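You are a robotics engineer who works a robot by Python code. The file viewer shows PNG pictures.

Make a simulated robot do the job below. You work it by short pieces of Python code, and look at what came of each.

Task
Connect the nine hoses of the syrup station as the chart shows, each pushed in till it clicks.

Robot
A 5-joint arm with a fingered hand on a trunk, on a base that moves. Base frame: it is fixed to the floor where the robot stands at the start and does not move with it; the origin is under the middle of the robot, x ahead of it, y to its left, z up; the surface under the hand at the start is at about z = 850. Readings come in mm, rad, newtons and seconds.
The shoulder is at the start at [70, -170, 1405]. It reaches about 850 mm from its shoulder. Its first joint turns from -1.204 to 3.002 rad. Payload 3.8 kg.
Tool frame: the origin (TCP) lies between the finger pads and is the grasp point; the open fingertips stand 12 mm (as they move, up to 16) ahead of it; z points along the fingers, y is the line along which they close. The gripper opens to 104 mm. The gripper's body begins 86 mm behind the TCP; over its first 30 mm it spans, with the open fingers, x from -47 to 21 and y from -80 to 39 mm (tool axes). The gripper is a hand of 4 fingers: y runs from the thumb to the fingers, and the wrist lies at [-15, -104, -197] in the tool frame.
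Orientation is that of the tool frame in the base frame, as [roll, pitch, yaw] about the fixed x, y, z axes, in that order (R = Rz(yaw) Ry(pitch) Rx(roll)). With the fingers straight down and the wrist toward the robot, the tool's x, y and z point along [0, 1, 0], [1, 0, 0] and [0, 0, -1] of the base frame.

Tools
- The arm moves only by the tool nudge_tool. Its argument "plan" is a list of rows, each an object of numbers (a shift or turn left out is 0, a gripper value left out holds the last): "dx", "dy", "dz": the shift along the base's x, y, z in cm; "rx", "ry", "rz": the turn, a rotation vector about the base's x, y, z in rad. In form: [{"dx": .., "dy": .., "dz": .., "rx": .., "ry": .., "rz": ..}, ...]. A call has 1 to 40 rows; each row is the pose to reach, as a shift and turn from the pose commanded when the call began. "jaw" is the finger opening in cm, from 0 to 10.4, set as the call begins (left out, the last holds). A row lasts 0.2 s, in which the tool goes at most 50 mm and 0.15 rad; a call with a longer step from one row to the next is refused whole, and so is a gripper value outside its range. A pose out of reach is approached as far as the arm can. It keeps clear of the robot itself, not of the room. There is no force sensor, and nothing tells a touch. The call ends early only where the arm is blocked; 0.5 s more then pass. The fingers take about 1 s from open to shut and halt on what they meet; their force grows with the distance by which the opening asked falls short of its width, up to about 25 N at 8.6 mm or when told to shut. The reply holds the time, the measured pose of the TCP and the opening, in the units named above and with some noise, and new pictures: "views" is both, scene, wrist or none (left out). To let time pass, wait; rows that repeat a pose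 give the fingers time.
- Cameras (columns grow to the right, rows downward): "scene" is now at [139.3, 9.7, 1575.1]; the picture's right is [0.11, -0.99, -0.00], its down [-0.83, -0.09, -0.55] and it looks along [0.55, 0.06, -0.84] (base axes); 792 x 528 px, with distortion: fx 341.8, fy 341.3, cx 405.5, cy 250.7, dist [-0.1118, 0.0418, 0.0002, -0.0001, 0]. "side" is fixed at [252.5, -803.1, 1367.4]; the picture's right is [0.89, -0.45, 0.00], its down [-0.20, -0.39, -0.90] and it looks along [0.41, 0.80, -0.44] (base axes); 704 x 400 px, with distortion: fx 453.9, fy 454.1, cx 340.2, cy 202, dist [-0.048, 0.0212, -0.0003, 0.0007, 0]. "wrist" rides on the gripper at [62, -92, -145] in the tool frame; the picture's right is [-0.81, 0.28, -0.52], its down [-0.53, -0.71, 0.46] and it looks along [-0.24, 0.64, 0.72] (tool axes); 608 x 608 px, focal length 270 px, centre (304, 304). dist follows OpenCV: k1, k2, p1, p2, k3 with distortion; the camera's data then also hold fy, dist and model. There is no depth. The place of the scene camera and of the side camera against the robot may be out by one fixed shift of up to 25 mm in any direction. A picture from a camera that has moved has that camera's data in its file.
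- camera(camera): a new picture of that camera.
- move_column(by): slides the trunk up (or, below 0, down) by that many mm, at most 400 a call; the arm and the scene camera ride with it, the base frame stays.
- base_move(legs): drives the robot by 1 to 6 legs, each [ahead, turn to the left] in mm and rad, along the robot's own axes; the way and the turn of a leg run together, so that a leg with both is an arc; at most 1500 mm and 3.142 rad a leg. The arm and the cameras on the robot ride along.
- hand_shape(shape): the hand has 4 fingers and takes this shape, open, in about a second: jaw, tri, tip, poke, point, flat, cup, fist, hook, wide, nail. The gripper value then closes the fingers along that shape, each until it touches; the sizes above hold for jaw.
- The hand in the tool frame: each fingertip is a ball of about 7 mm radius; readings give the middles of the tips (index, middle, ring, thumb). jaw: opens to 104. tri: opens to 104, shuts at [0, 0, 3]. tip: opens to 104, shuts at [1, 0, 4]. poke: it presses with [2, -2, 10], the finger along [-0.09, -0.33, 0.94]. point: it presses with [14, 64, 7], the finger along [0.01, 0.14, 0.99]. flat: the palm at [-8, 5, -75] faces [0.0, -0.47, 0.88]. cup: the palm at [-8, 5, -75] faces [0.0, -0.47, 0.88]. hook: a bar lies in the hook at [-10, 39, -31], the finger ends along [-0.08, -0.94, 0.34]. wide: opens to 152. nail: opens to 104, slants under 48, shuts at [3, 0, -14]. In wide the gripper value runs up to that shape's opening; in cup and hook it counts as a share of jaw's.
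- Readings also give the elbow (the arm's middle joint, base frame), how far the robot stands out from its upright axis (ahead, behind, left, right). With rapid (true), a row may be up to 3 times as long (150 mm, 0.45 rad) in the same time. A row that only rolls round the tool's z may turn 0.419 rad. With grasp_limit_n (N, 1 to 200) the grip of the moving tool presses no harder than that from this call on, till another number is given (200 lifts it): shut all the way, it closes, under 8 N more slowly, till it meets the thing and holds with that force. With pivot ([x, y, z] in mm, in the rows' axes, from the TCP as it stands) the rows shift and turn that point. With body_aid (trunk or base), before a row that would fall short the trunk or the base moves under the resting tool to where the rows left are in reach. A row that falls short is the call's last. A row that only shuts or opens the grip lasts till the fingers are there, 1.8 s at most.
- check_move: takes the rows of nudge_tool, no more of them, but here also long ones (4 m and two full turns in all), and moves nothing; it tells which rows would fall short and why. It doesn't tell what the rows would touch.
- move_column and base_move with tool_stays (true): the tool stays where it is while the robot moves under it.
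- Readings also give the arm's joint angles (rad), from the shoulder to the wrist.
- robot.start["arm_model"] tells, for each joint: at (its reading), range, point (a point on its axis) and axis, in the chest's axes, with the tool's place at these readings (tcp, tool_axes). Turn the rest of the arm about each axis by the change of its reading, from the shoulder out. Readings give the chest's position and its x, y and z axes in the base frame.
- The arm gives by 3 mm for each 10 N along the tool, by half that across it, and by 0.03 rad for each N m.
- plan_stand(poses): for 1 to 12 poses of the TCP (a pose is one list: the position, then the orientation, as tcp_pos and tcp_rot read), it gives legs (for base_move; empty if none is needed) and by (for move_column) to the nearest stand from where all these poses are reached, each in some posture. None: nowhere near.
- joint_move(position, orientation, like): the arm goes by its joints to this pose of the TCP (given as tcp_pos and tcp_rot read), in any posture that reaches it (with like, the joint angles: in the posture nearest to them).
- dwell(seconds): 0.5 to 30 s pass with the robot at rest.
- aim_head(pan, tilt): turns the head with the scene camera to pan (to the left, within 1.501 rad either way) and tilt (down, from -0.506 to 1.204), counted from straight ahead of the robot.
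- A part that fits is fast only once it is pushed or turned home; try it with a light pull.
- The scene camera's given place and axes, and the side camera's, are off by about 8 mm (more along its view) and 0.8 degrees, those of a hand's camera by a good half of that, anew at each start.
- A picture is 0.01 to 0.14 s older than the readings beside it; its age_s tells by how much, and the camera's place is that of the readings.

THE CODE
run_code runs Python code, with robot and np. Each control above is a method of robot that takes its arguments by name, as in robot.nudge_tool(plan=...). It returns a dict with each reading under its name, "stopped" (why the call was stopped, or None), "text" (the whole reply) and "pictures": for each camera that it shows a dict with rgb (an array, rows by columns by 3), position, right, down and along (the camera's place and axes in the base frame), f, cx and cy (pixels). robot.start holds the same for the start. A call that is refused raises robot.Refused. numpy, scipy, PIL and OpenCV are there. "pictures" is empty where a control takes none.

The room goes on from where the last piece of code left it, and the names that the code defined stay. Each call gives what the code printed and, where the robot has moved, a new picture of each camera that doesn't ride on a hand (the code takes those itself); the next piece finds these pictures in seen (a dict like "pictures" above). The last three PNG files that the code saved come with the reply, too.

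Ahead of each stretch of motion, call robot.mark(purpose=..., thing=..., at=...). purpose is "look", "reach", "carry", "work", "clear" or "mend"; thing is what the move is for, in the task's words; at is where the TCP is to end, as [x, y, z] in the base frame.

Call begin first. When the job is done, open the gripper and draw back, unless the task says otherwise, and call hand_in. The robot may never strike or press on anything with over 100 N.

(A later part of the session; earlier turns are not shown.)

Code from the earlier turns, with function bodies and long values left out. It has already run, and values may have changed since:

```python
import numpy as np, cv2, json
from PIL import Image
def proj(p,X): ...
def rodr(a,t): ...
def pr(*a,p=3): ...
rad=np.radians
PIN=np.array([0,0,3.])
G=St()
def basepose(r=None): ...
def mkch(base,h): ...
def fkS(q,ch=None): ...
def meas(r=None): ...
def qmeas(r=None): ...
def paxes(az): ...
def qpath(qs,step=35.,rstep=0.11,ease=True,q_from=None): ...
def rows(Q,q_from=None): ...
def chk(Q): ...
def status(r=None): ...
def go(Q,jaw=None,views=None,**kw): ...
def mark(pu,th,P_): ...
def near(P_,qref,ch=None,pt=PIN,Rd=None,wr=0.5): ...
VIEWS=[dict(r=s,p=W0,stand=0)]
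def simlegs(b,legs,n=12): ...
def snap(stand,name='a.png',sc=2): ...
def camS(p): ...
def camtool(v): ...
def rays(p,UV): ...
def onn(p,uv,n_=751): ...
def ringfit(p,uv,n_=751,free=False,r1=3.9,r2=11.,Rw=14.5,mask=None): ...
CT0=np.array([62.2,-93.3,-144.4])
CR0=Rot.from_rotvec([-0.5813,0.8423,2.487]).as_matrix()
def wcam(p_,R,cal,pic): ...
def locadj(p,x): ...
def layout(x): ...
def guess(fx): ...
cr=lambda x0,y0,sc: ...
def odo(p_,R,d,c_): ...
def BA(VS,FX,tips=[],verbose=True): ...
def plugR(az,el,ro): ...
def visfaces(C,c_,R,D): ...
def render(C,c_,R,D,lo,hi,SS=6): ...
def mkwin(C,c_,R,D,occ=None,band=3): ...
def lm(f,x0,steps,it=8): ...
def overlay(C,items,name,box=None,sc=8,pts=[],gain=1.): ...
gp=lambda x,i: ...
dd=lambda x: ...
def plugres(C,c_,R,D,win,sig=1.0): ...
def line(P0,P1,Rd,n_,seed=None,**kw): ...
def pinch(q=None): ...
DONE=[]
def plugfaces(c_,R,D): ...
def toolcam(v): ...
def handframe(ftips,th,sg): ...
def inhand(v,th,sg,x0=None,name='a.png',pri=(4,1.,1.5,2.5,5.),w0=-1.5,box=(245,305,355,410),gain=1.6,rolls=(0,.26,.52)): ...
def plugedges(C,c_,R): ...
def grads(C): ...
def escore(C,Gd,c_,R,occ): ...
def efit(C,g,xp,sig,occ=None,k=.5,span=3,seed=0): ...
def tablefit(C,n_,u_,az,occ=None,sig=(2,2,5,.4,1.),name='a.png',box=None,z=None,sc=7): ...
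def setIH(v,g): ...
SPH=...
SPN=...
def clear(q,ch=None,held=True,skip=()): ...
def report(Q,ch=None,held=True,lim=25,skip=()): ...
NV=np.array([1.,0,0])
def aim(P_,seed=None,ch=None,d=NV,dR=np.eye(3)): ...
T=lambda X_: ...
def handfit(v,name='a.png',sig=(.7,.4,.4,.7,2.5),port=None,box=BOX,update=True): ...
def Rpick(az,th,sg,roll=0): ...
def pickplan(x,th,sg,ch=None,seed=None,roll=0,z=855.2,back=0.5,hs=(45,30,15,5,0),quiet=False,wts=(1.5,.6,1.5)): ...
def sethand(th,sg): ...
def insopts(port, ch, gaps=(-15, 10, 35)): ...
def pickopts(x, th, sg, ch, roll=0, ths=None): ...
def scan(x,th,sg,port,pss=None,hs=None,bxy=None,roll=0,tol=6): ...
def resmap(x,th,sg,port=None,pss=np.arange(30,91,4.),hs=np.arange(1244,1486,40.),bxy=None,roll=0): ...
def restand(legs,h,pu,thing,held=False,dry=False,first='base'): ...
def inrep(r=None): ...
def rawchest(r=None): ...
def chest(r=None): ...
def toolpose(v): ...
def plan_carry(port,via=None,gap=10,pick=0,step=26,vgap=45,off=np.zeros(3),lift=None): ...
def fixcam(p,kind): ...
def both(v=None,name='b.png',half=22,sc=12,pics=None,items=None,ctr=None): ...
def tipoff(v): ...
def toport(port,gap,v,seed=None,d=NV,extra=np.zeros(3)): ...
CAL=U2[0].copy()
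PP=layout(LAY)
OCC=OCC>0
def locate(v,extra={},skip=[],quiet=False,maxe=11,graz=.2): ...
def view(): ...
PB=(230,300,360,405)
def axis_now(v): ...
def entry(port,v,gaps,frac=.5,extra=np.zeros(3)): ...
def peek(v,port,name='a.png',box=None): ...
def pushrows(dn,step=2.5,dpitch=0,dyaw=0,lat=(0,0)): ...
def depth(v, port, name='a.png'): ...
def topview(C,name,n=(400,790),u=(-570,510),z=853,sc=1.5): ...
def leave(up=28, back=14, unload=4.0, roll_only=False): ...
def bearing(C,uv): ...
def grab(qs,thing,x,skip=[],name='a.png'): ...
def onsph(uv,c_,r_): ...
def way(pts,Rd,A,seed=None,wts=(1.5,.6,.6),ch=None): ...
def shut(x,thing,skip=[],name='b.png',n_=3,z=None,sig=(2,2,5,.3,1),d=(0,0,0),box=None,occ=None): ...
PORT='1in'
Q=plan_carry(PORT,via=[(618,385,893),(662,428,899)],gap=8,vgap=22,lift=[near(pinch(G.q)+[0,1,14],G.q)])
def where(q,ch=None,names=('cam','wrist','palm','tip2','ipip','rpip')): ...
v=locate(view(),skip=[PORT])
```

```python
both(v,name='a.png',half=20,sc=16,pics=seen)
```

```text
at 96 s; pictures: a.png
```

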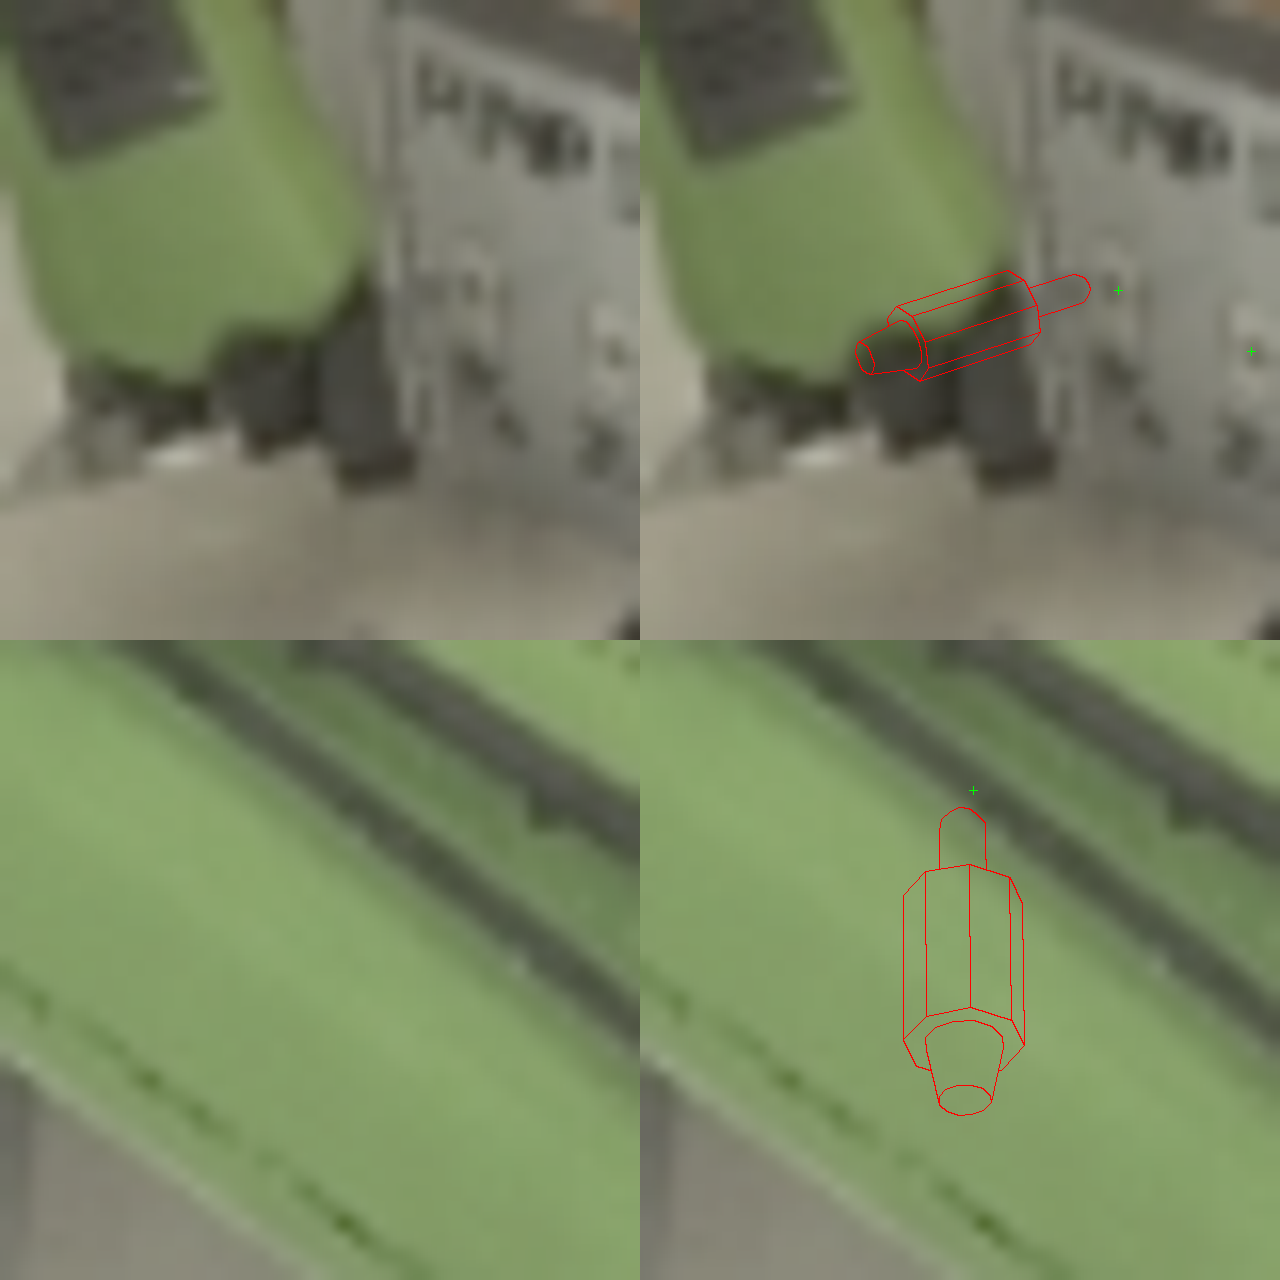

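```python
Q=entry(PORT,v,[7,4,2,0,-2,-4],frac=0,extra=np.array([0,0,.4]));report(Q,lim=10)
mark('work','white hose plug into PUMP 1 IN',fkS(Q[-1])[0])
r=go(Q,views='wrist');v=locate(view(),skip=[PORT]);peek(v,PORT);inrep()
```

```text
clear rack/ntip:-6@5 rack/cam:7@5 | margin 0.33
t 97.4 stop None pinch [722.3 439.1 894.2] err [-2.1  0.9  0.8] [-0.06  0.06  0.03] gap 9.0 dq [-0.003 -0.002  0.007 -0.006 -0.   ] base [ 10.7 178.1] 50.01 1285.4
rings [] maxres 0.0 d [0. 0. 0. 0. 0. 0.] pinch [722.1 438.9 893.5] off [-2.3  0.7  0.2]
tip-port (if unmoved in hand) [2.7 0.1 0.8] axis [0.9 4.9]
plug centre vs tips (fwd,left,up) [ 1.5 -0.8  0.7] yaw 4.7 theta 24.5 tip dist 24.1
at 97 s; pictures: scene, side, a.png
```

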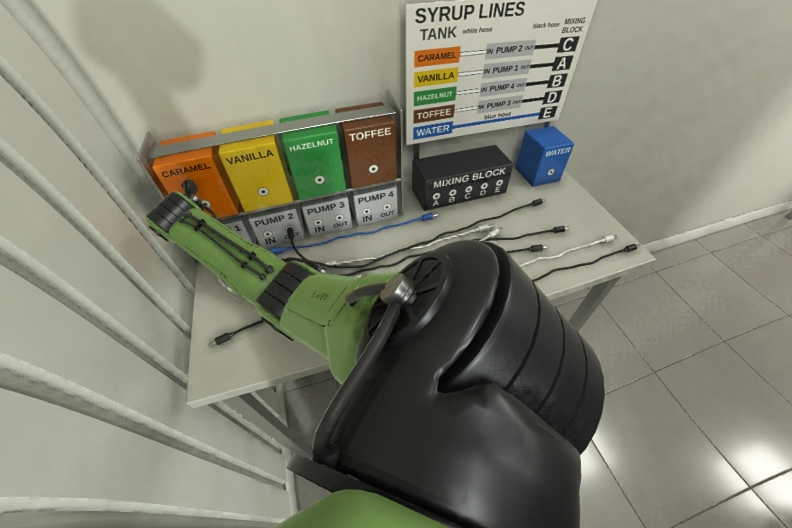

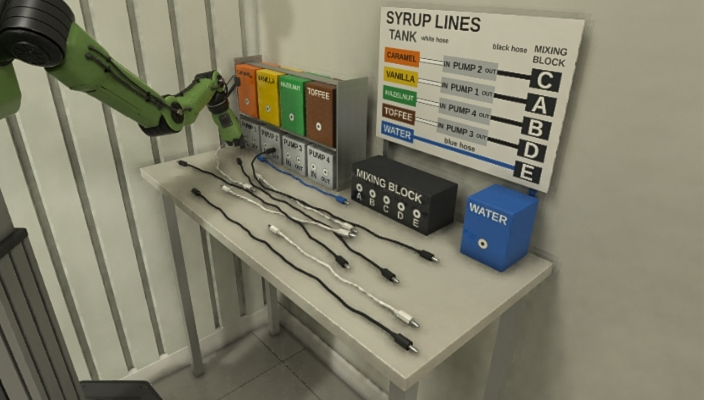

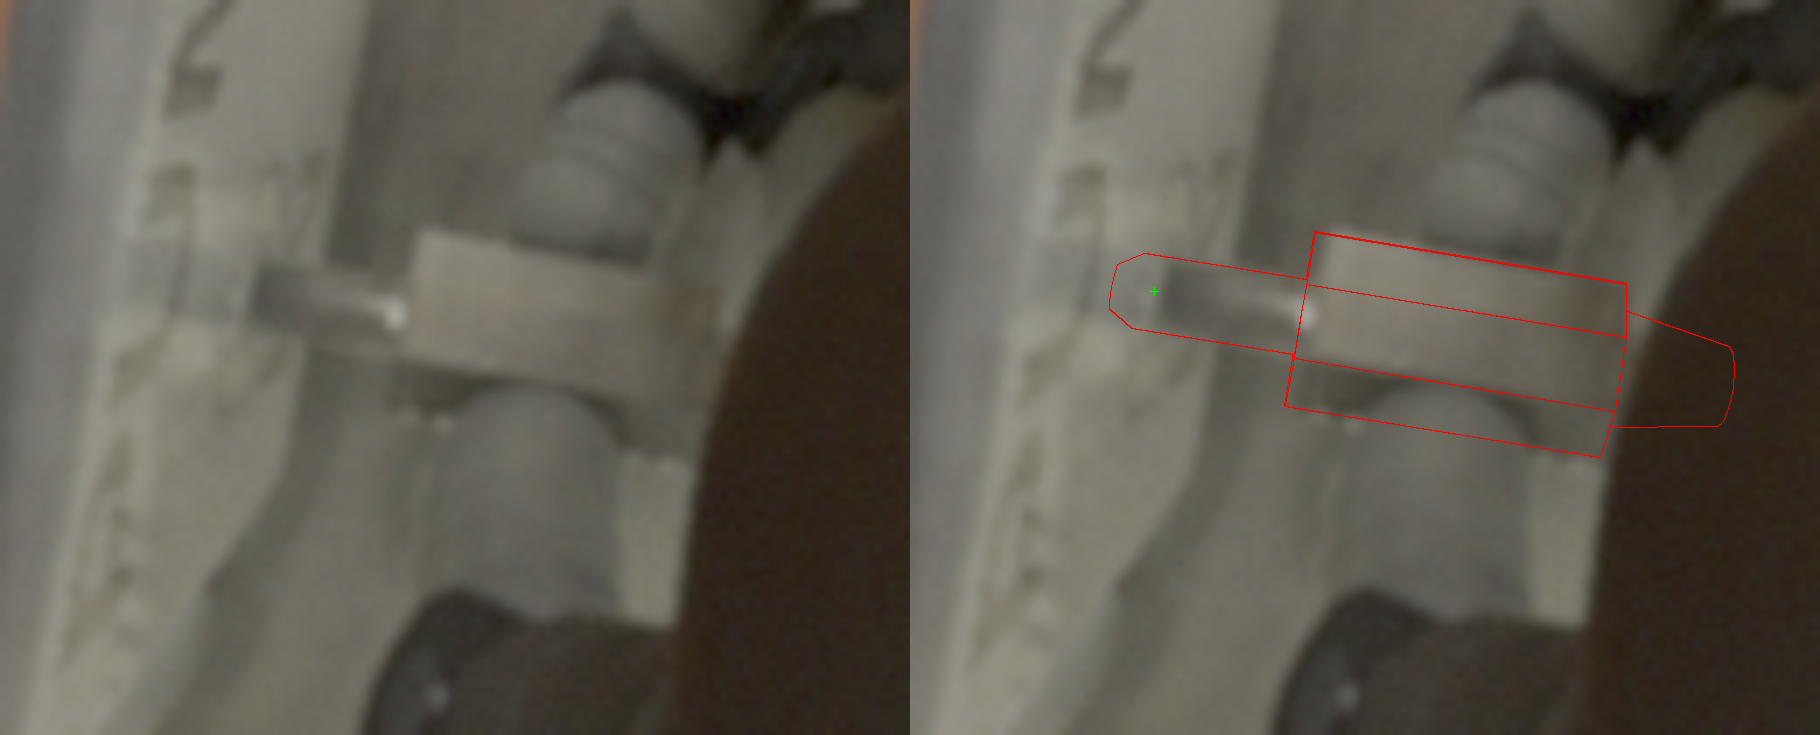

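```python
def turnIH(dth):
    # the plug swivels about the pinch line by dth degrees (theta grows)
    ft=np.array(G.r['fingertips']);y=ft[0]-ft[3];y/=np.linalg.norm(y);m_=(ft[0]+ft[3])/2
    Rr=rodr(y,-G.sg*rad(dth));G.c=m_+Rr@(G.c-m_);G.Rp=Rr@G.Rp;G.ax=G.Rp[:,0];G.tip=G.c+28*G.ax
def homerows(port,v,over=5.,camgap=3.,step=2.5,off=None,thmax=36):
    off=(v['off'] if off is None else np.array(off,float)).copy();off[0]=0
    sv=(G.c.copy(),G.Rp.copy());p_,R=fkS(G.q);c0=p_+R@G.c
    for k in range(20):
        qf=aim(PP[port]+[15.3,0,0]-off,G.q)[0];cl=min(d[SPN.index('cam')] for d in clear(qf,skip=DONE).values())
        if cl>=camgap or np.degrees(np.arctan2(G.ax[2],abs(G.ax[0])))>thmax: break
        turnIH(1)
    a0=R@G.ax;c0=p_+R@G.c;c1=PP[port]-off+[15.3-28+over,0,0];n_=int(np.ceil((c1[0]-c0[0])/step));Q=[];q=G.q
    for t in np.linspace(0,1,n_+1)[1:]:
        s=min(1,t*1.5);d=a0*(1-s)+NV*s;d/=np.linalg.norm(d);c_=c0+(c1-c0)*[t,s,s]
        q,ro,e=aim(c_+28*d,q,d=d);Q.append(q)
        if e>.2: print('AIM ERR',e)
    pr('swivel',k,'cam gap',cl,'travel',c1-c0,'axis from',np.degrees(a0[1:]),'roll',ro,p=1)
    return np.array(Q)
Q=homerows(PORT,v,over=4.5);report(Q,lim=10)
print([round(float(clear(q)['rack'][SPN.index('cam')]),1) for q in Q])
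```

```text
swivel 9 cam gap 4.432979305430081 travel [14.6  0.2  1.8] axis from [ 6.9 -1.5] roll 44.002868560448135
clear rack/ntip:-21@5 rack/tip2:-3@5 rack/cam:0@5 rack/ttip:1@5 rack/plug:1@5 rack/itip:5@5 | margin 0.21
[6.3, 5.7, 5.2, 4.8, 2.4, -0.1]
at 97 s; pictures: none, as the robot has not moved
```

```python
mark('work','white hose plug into PUMP 1 IN',fkS(Q[-1])[0])
r=go(list(Q)+[Q[-1]],grasp_limit_n=20,views='wrist');v=locate(view(),skip=[PORT]);peek(v,PORT);inrep()
Image.fromarray(v['C']['rgb']).resize((1216,1216),Image.BICUBIC).save('b.png')
```

```text
t 98.9 stop None pinch [732.6 439.2 894.7] err [-6.5  0.7 -0.4] [-0.12  0.1   0.26] gap 7.9 dq [-0.017 -0.005  0.029 -0.017  0.003] base [ 10.7 178.1] 50.01 1285.4
rings [] maxres 0.0 d [0. 0. 0. 0. 0. 0.] pinch [732.3 439.1 894.6] off [-6.8  0.7 -0.5]
tip-port (if unmoved in hand) [13.   0.1 -0.8] axis [ 0.2 -0.1]
plug centre vs tips (fwd,left,up) [ 2.8 -0.4  1.7] yaw 0.3 theta 33.6 tip dist 23.1
at 99 s; pictures: scene, side, a.png, b.png
```

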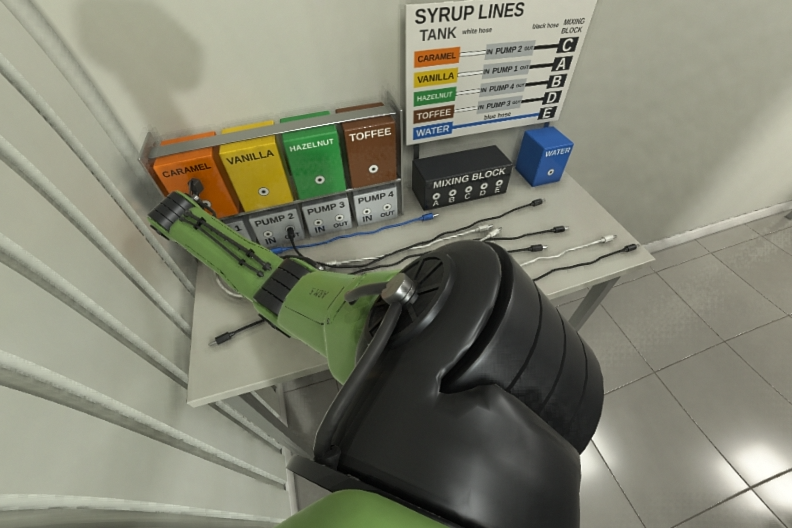

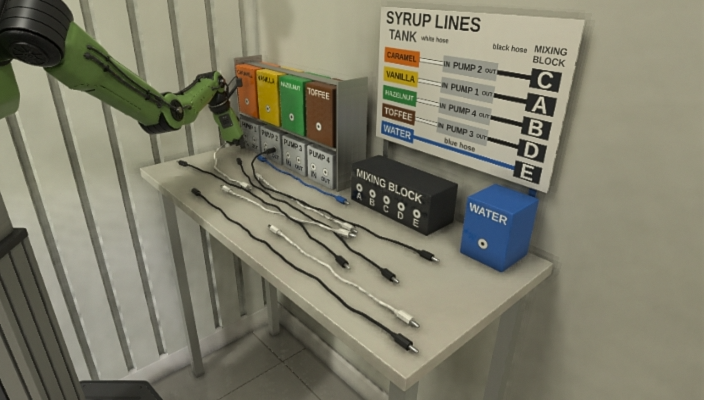

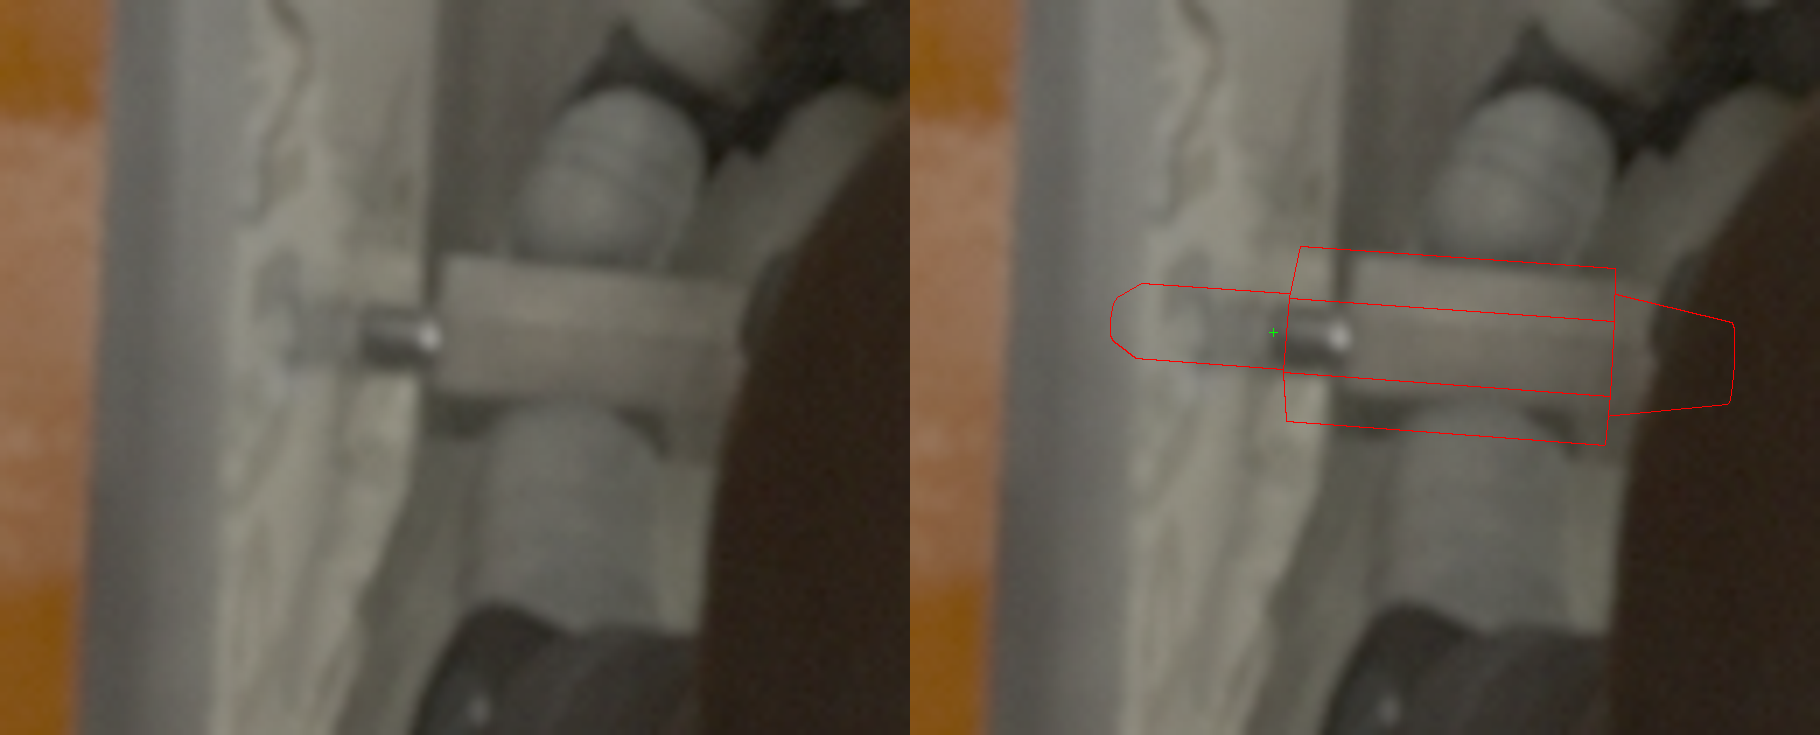

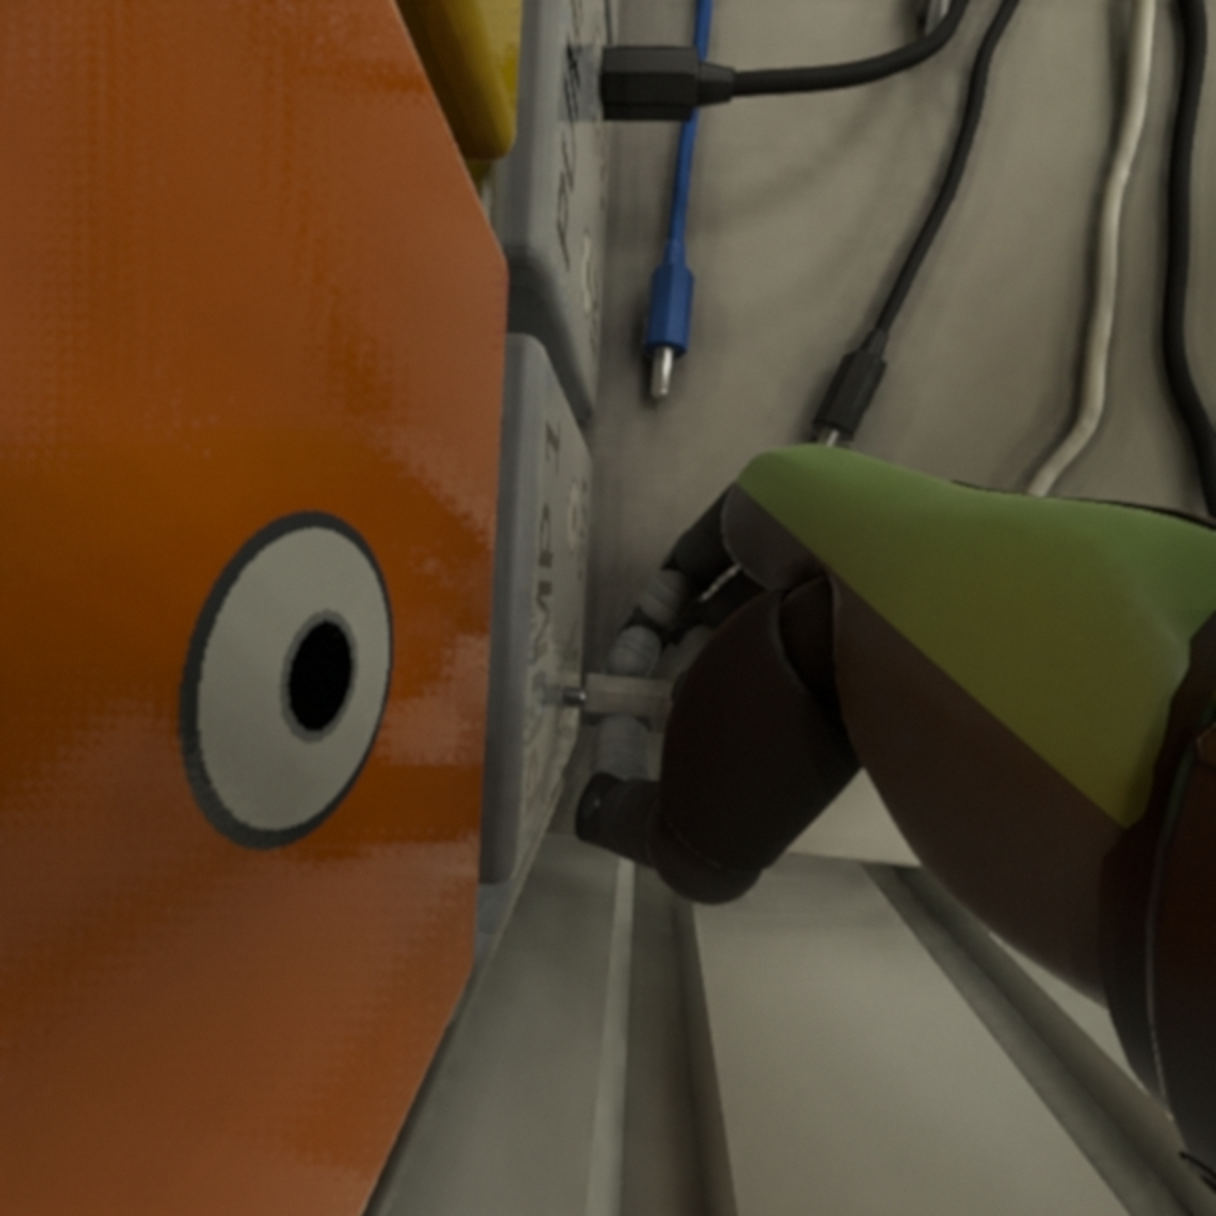

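```python
def zoom(rgb,box,sc=10,lo=None,hi=None):
    a=rgb[box[1]:box[3],box[0]:box[2]].astype(float);lo=np.percentile(a,.5) if lo is None else lo;hi=np.percentile(a,99.7) if hi is None else hi
    return np.array(Image.fromarray(((a-lo)/(hi-lo)*255).clip(0,255).astype(np.uint8)).resize((a.shape[1]*sc,a.shape[0]*sc),Image.BICUBIC))
ims=[robot.camera(camera='wrist')['pictures']['wrist']['rgb'] for i in range(1)]
bx=(262,310,352,385)
Image.fromarray(np.hstack([zoom(VIEWS[-2]['C']['rgb'],bx),zoom(((ims[0].astype(float)+v['C']['rgb'])/2),bx)])).save('a.png')
print(G.r['fingertips'],VIEWS[-2]['r']['fingertips'],v['C']['position'])
def depth2(v,port,name='b.png',g0=4,sig=(2.5,.6,.6,3,4),box=None):
    def g(x):
        R=plugR(rad(x[3]),rad(x[4]),x[5]);return PP[port]+[0,x[1],x[2]]-R[:,0]*(13+x[0]),R
    C=v['C'];m=np.zeros((608,608),np.uint8)
    uvn=proj(C,PP[port]+np.array([[a_,b_,c_] for a_ in(.5,16) for b_ in(-4,4) for c_ in(-4,4)]));cv2.fillConvexPoly(m,cv2.convexHull(np.round(uvn).astype(np.int32)),1)
    x,sc_=efit(C,g,[g0,0,0,0,0,0],list(sig)+[1],OCC|(m>0),k=1.);pr('shoulder gap,du,dz,yaw,pitch',x,round(sc_),p=1)
    if name: overlay(C,[g(x)],name,box=box or PB,sc=7,gain=1.6,pts=[PP[port]])
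    Tp,TR=v['T'];ft=np.array(v['r']['fingertips']);pr('tips in plug frame',[(Tp+TR@ft[i]-g(x)[0])@plugR(rad(x[3]),rad(x[4]),0) for i in(0,3)],p=1)
    return x,g(x)
xd,gd=depth2(v,PORT,g0=6)
```

```text
[[2.7, 10.3, -12.8], [-8.2, -3.3, -58.1], [-25.2, -4.5, -66.6], [-0.8, -12.4, -14.9]] [[3.3, 10.1, -13.0], [-8.2, -3.3, -58.1], [-25.2, -4.5, -66.6], [1.7, -13.9, -15.0]] [ 726.7   405.59 1050.84]
shoulder gap,du,dz,yaw,pitch [ 5.2  0.2  0.1 -1.5  1.5  0.2] 161
tips in plug frame [array([ 0.3, -7.6, -9.3]), array([0.4, 8.9, 6.8])]
at 99 s; pictures: a.png, b.png
```

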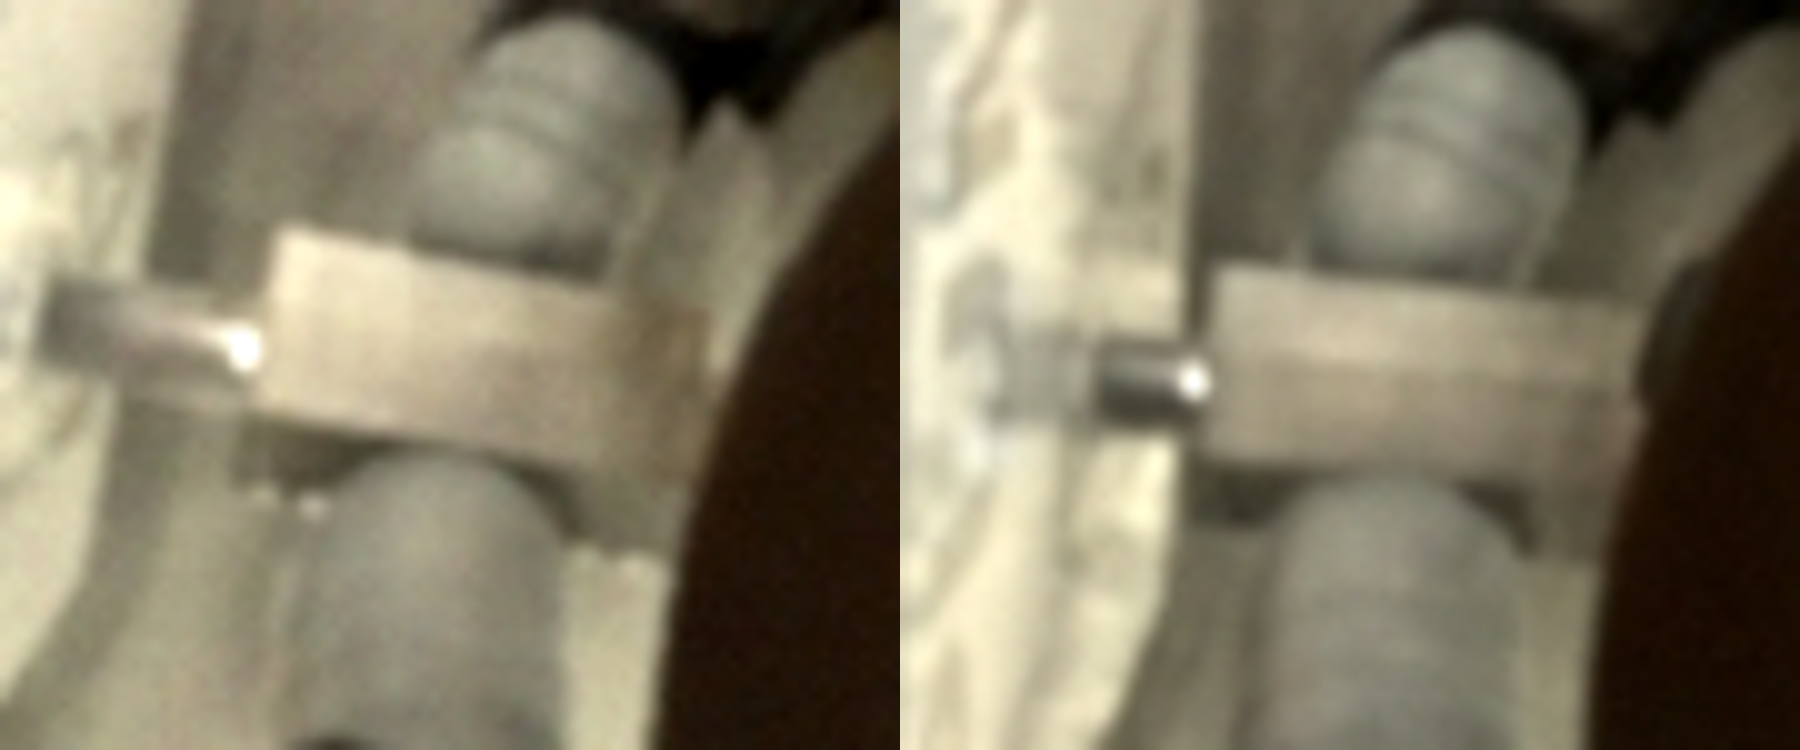

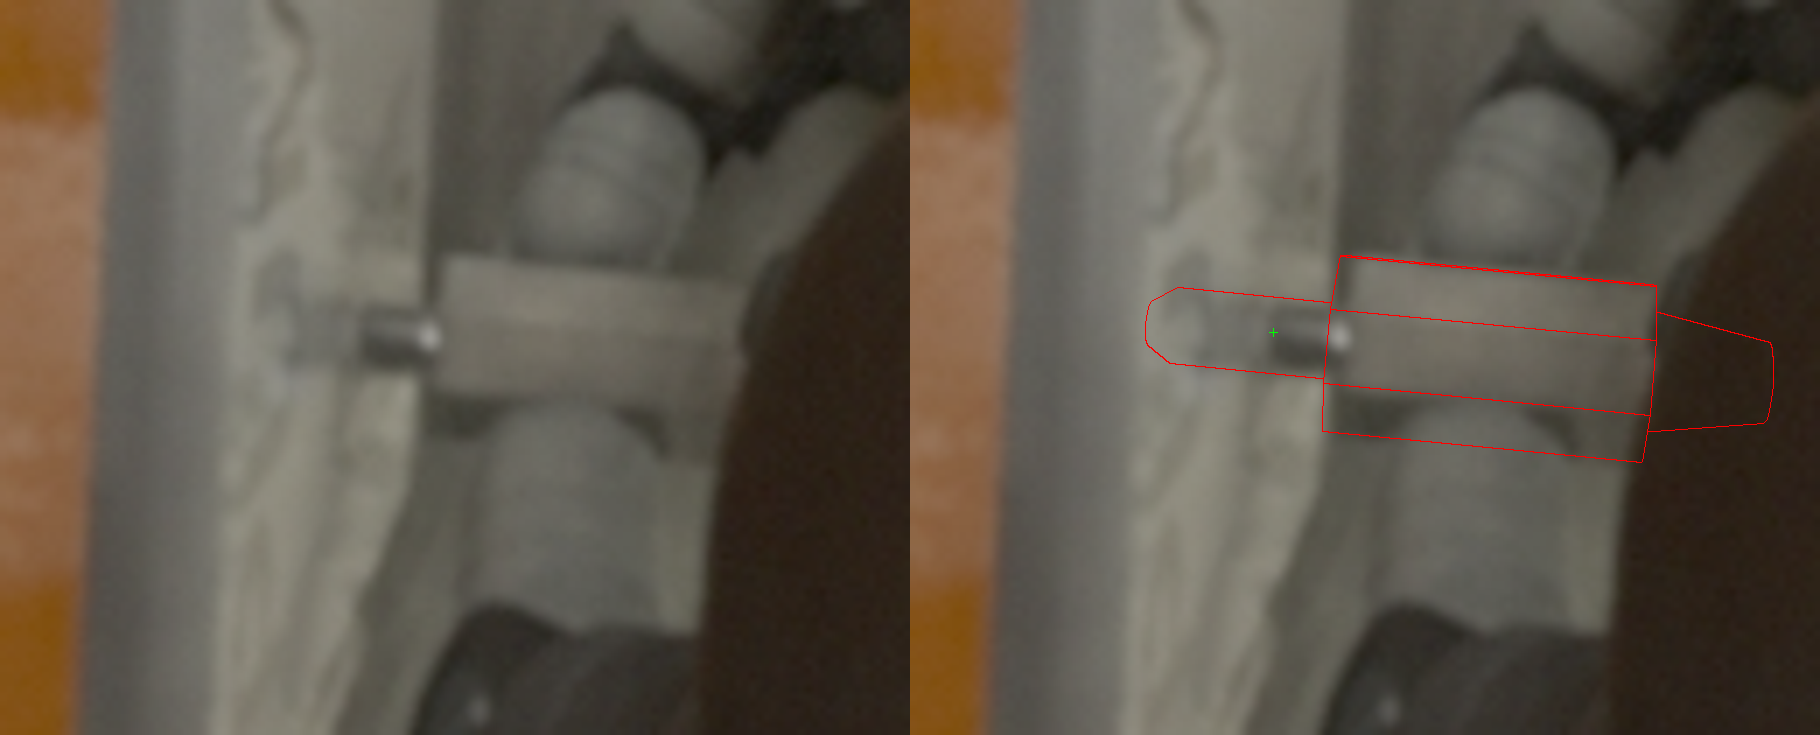

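```python
for i,r_ in enumerate(G.log[-22:]):
    print(len(G.log)-22+i,r_['time_s'],r_['finger_gap'],r_['fingertips'][0],r_['fingertips'][3])
print([ (i,v_['r']['time_s']) for i,v_ in enumerate(VIEWS)][-22:])
print(G.r['text'])
```

```text
13 53.3 26.4 [2.3, 19.4, -14.2] [2.3, -21.1, -16.6]
14 55.9 9.4 [4.4, 11.2, -13.2] [2.8, -15.0, -14.9]
15 58.9 7.9 [4.4, 11.2, -13.2] [1.5, -13.4, -15.0]
16 61.4 7.8 [4.4, 11.2, -13.2] [1.5, -13.4, -15.0]
17 64.3 7.8 [3.6, 11.5, -13.6] [1.1, -13.1, -15.4]
18 65.2 7.8 [3.7, 12.1, -13.1] [1.9, -12.4, -15.6]
19 65.9 7.3 [3.7, 12.1, -13.1] [3.6, -12.3, -15.1]
20 67.5 26.5 [1.6, 21.1, -14.5] [1.9, -20.8, -15.2]
21 71.5 26.5 [1.6, 21.1, -14.5] [1.9, -20.8, -15.2]
22 73.2 26.3 [1.6, 21.1, -14.5] [6.1, -19.2, -16.2]
23 75.3 27.8 [1.6, 21.1, -14.5] [2.3, -21.6, -15.1]
24 78.3 93.6 [-0.6, 51.1, 5.6] [0.3, -52.2, 2.7]
25 80.2 25.1 [2.8, 18.0, -13.8] [2.5, -20.7, -16.3]
26 81.1 25.9 [2.4, 20.5, -15.2] [2.0, -19.8, -15.7]
27 82.8 10.2 [3.4, 10.8, -13.1] [2.7, -15.3, -14.4]
28 85.6 9.1 [3.3, 11.3, -13.6] [2.4, -13.7, -15.3]
29 89.0 25.0 [2.2, 20.1, -13.7] [1.6, -18.9, -15.3]
30 90.3 25.0 [2.2, 20.1, -13.7] [2.8, -19.5, -15.2]
31 91.6 11.6 [4.0, 11.3, -14.5] [3.0, -15.9, -14.7]
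32 95.8 8.9 [3.3, 10.1, -13.0] [1.7, -13.9, -15.0]
33 97.4 9.0 [3.3, 10.1, -13.0] [1.7, -13.9, -15.0]
34 98.9 7.9 [2.7, 10.3, -12.8] [-0.8, -12.4, -14.9]
[(12, 39.9), (13, 44.7), (14, 51.2), (15, 53.3), (16, 55.9), (17, 58.9), (18, 61.4), (19, 64.3), (20, 65.2), (21, 65.9), (22, 71.5), (23, 73.2), (24, 78.3), (25, 81.1), (26, 82.8), (27, 85.6), (28, 89.0), (29, 90.3), (30, 91.6), (31, 95.8), (32, 97.4), (33, 98.9)]
time_s: 98.9
tcp_pos: [604.7, 615.2, 883.5]
tcp_rot: [-2.334, -0.288, -0.293]
finger_gap: 7.9
shape: nail
fingertips: [[2.7, 10.3, -12.8], [-8.2, -3.3, -58.1], [-25.2, -4.5, -66.6], [-0.8, -12.4, -14.9]]
joint angles: [0.75, 0.293, 0.0, 0.951, 0.0, -1.473, 2.787]
elbow: [346.9, 341.6, 1069.0]
joints allow a turn about the tool's z of: [0.0, 0.0]
trunk travel left (down, up): [-737.0, 203.0]
robot x, y, heading: [-36.9, 173.0, 1.119]
stands out: [694.0, 272.0, 309.0, 413.0]
chest position: [-35.7, 174.7, 1284.9]
chest axes: [[0.4338, 0.901, 0.0011], [-0.901, 0.4338, -0.0014], [-0.0018, -0.0004, 1.0]]
head pan, tilt: [-1.201, 0.852]
at 99 s; pictures: none, as the robot has not moved
```

```python
def give(v):
    pf,Rf=fkS(v['q'],v['ch']);pm,Rm=meas(v['r']);pj,Rj=fkS(qmeas(v['r']),v['ch']);pc=camS(v['p']);Rc=np.stack([pc['right'],pc['down'],pc['along']],1)@CR0.T;pk=pc['position']-Rc@CT0
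    e=[p_+R@PIN-pf-Rf@PIN for p_,R in((pm,Rm),(pj,Rj),(pk,Rc))];return np.array(e),Rf[:,2]
for i in (17,18,19,20,21,31,32,33):
    v_=VIEWS[i]
    if 'ch' not in v_: v_=dict(v_,ch=rawchest(v_['r']))
    e,z_=give(v_);print(i,e.round(1).tolist(),'mean',e.mean(0).round(1),'toolz',z_.round(2))
```

```text
17 [[-1.7, 0.2, -0.7], [-1.9, 0.8, 0.4], [-3.8, -0.5, -0.9]] mean [-2.5  0.2 -0.4] toolz [ 0.5   0.33 -0.8 ]
18 [[-2.1, 1.0, 0.7], [-2.2, 0.8, 0.1], [-3.3, -0.9, -0.8]] mean [-2.5  0.3 -0. ] toolz [ 0.48  0.3  -0.82]
19 [[-5.2, 0.4, -0.4], [-4.4, 0.6, -0.9], [-5.5, -0.4, -1.2]] mean [-5.   0.2 -0.9] toolz [ 0.51  0.32 -0.8 ]
20 [[0.3, 0.5, -1.7], [-0.3, 0.5, -0.2], [-0.2, 0.7, -1.9]] mean [-0.1  0.6 -1.3] toolz [ 0.51  0.32 -0.8 ]
21 [[4.1, 0.9, -1.3], [2.0, 0.9, 1.1], [3.3, 0.5, -1.9]] mean [ 3.1  0.7 -0.7] toolz [ 0.51  0.32 -0.8 ]
31 [[-0.6, 0.9, -0.1], [-1.9, 0.8, 0.5], [-1.6, 0.2, -0.1]] mean [-1.4  0.6  0.1] toolz [ 0.46  0.54 -0.7 ]
32 [[-2.1, 0.9, 0.9], [-2.0, 0.7, -0.1], [-2.5, 0.5, -0.4]] mean [-2.2  0.7  0.1] toolz [ 0.46  0.54 -0.7 ]
33 [[-6.4, 0.7, -0.4], [-6.1, 0.4, -1.8], [-7.2, 0.6, -0.6]] mean [-6.5  0.6 -1. ] toolz [ 0.54  0.52 -0.66]
at 99 s; pictures: none, as the robot has not moved
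```

```python
def wiggle(seq):
    p_,R=fkS(G.q);c0=p_+R@G.c;a0=R@G.ax;Q=[];q=G.q
    for d_ in seq:
        q,ro,e=aim(c0+np.array(d_,float)+28*a0,q,d=a0);Q.append(q)
    return np.array(Q)
Q=wiggle([(0.5,0,.8),(1.2,-.5,1.2),(2,-.7,.3),(2.6,0,-.6),(3,0,0),(3,0,0)])
mark('work','white hose plug into PUMP 1 IN',fkS(Q[-1])[0])
r=go(Q,grasp_limit_n=25,views='wrist');v=locate(view(),skip=[PORT]);print(give(v)[0].mean(0),r['fingertips'])
xd,gd=depth2(v,PORT,g0=3,name='a.png')
```

```text
t 100.2 stop None pinch [734.1 439.1 895.1] err [-8.1  0.6 -0. ] [-0.19  0.21  0.29] gap 7.6 dq [-0.019 -0.005  0.035 -0.021  0.001] base [ 10.7 178.1] 50.01 1285.4
rings [] maxres 0.0 d [0. 0. 0. 0. 0. 0.] pinch [733.7 438.6 894. ] off [-8.3  0.2 -1.2]
[-7.7   0.21 -1.23] [[4.3, 10.0, -14.1], [-8.2, -3.3, -58.1], [-25.2, -4.5, -66.6], [-0.8, -12.4, -14.9]]
shoulder gap,du,dz,yaw,pitch [ 5.1 -0.2  0.1 -0.5  1.3  0.2] 165
tips in plug frame [array([ 2.3, -8.6, -8.6]), array([1.9, 9.2, 6. ])]
at 100 s; pictures: scene, side, a.png
```

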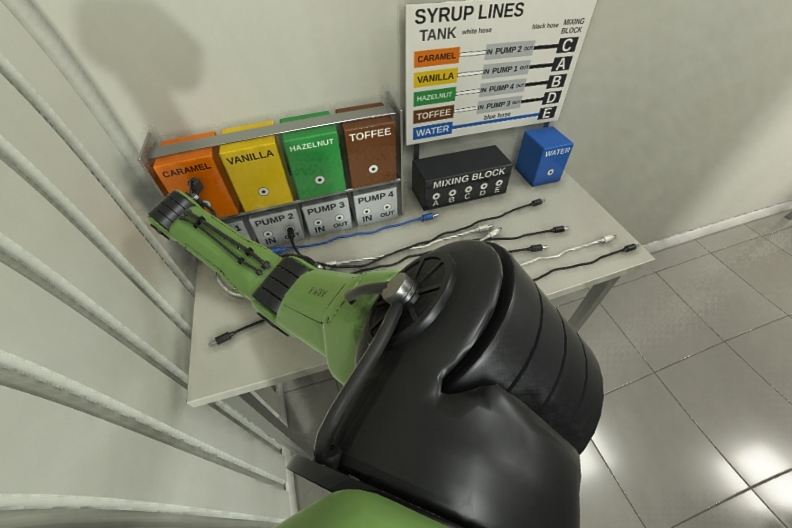

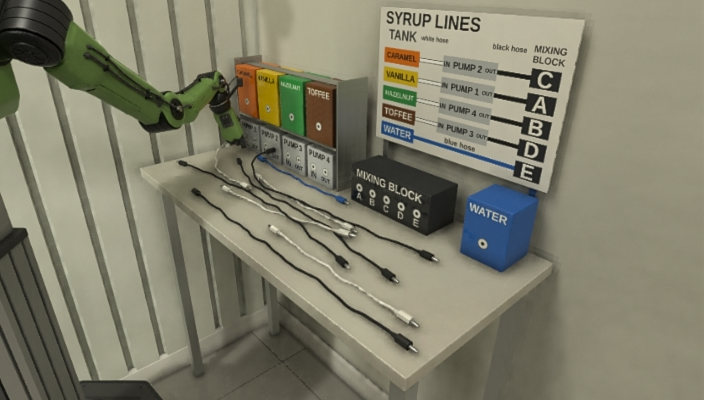

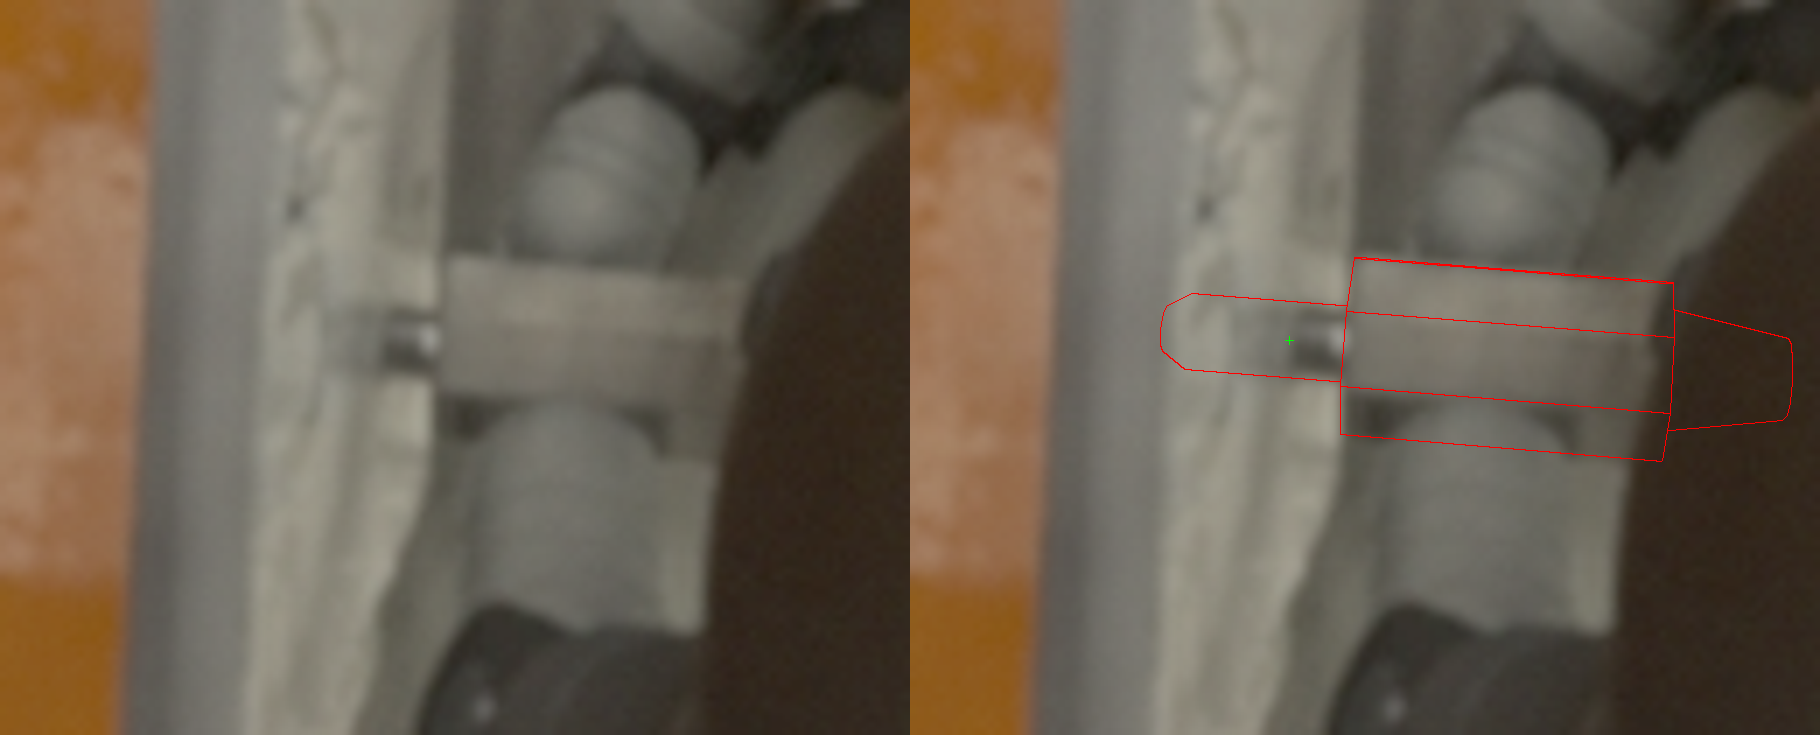

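```python
Q=wiggle([(0,.4,.9),(0.3,.8,1.8),(0.7,1,2.2),(1,1,2.2),(1,.6,1.5)])
mark('work','white hose plug into PUMP 1 IN',fkS(Q[-1])[0])
r=go(Q,views='wrist');v=locate(view(),skip=[PORT]);print(give(v)[0].mean(0),r['fingertips'])
xd,gd=depth2(v,PORT,g0=3,name='a.png')
```

```text
t 101.3 stop None pinch [734.7 439.4 895.5] err [-8.5  0.2 -1.2] [-0.34  0.34  0.24] gap 7.6 dq [-0.019 -0.005  0.032 -0.023  0.003] base [ 10.7 178.1] 50.01 1285.4
rings [] maxres 0.0 d [0. 0. 0. 0. 0. 0.] pinch [734.3 439.5 894.7] off [-8.7  0.4 -2. ]
[-8.23  0.13 -2.29] [[4.3, 10.0, -14.1], [-8.2, -3.3, -58.1], [-25.2, -4.5, -66.6], [-0.8, -12.4, -14.9]]
shoulder gap,du,dz,yaw,pitch [ 4.5  0.6  0.3 -0.6  0.5  0.1] 152
tips in plug frame [array([ 2.4, -8.5, -8.3]), array([1.9, 9.2, 6.3])]
at 101 s; pictures: scene, side, a.png
```

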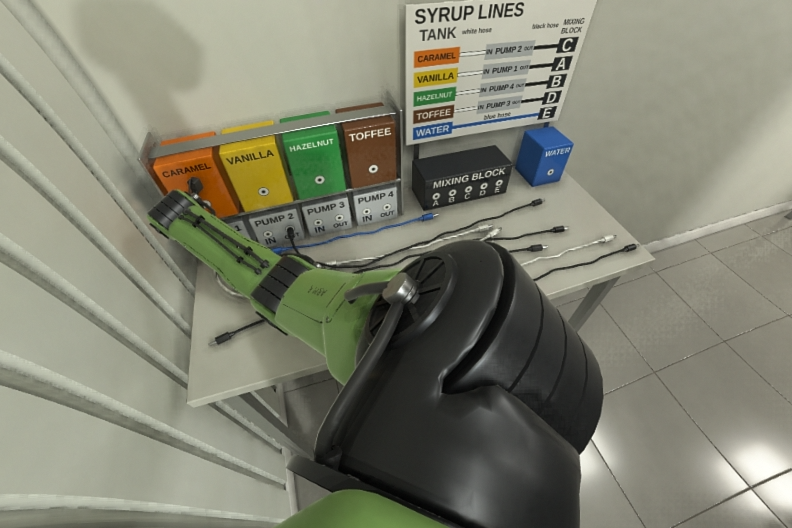

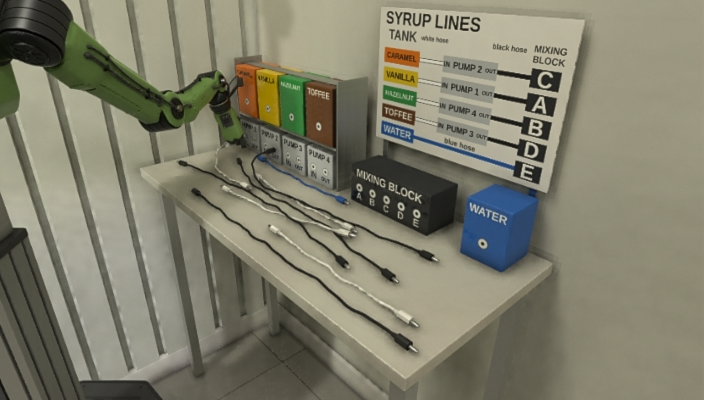

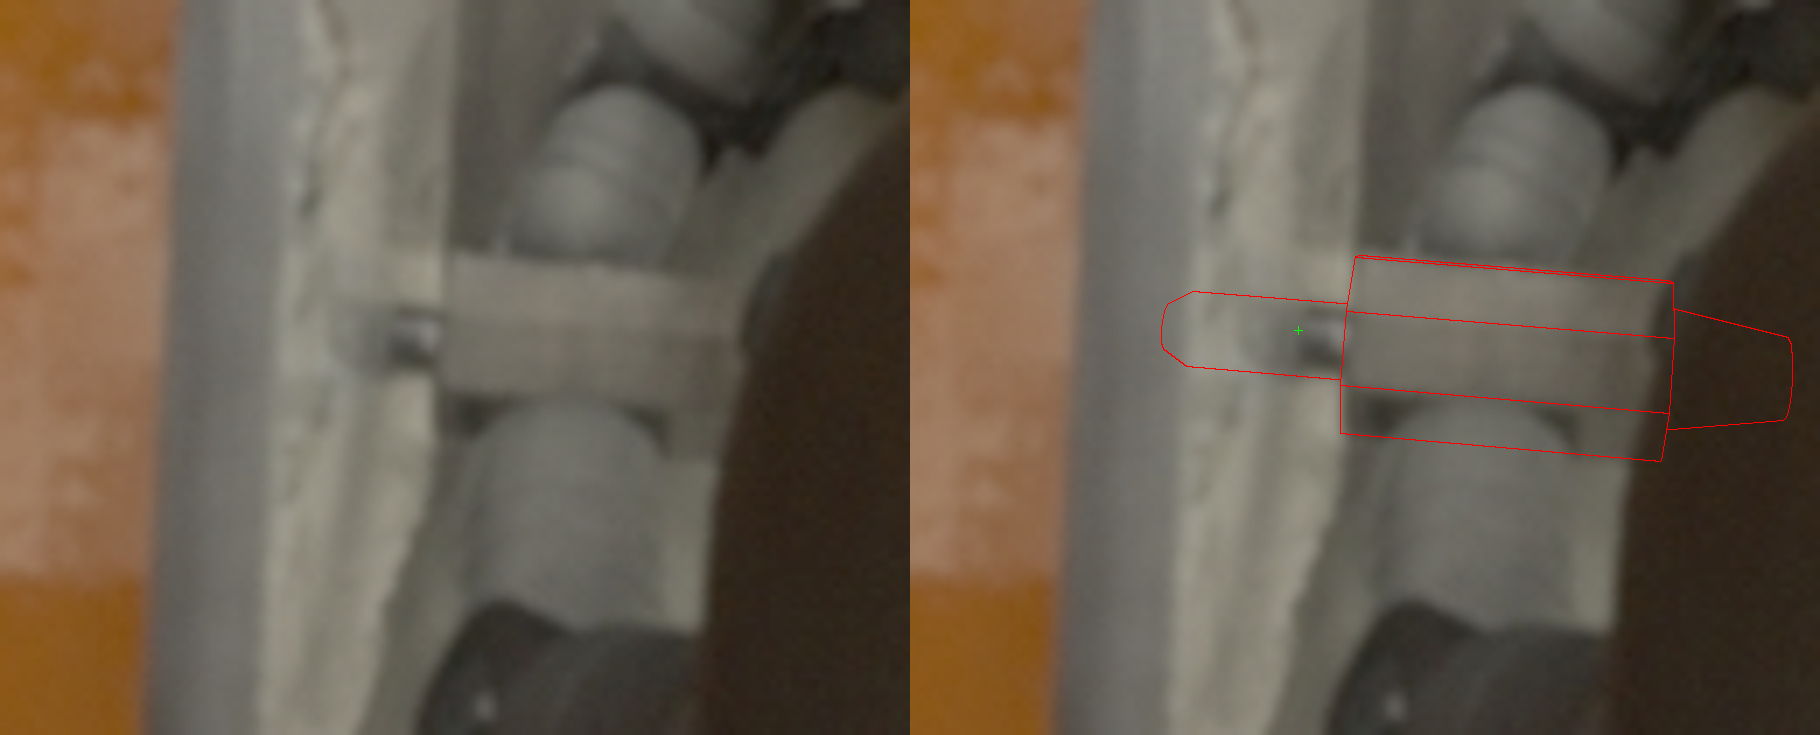

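```python
Q=wiggle([(0,-.3,-1),(0,-.6,-2),(0,-.7,-2.8),(0,-.7,-3.2),(0,-.7,-3.2)])
mark('work','white hose plug into PUMP 1 IN',fkS(Q[-1])[0])
r=go(Q,views='wrist');v=locate(view(),skip=[PORT]);print(give(v)[0].mean(0),r['fingertips'])
xd,gd=depth2(v,PORT,g0=3,name='a.png')
```

```text
t 102.4 stop None pinch [734.6 439.2 895.8] err [-8.5  0.8  2.4] [-0.19  0.13  0.3 ] gap 7.6 dq [-0.018 -0.005  0.039 -0.027  0.002] base [ 10.7 178.1] 50.01 1285.4
rings [] maxres 0.0 d [0. 0. 0. 0. 0. 0.] pinch [734.3 438.9 894.8] off [-8.7  0.5  1.4]
[-8.1   0.58  0.94] [[4.3, 10.0, -14.1], [-8.2, -3.3, -58.1], [-25.2, -4.5, -66.6], [-0.8, -12.4, -14.9]]
shoulder gap,du,dz,yaw,pitch [ 4.5 -0.   0.2 -1.1  1.3  0.1] 150
tips in plug frame [array([ 2.4, -8.6, -7.8]), array([1.8, 9.1, 6.8])]
at 102 s; pictures: scene, side, a.png
```

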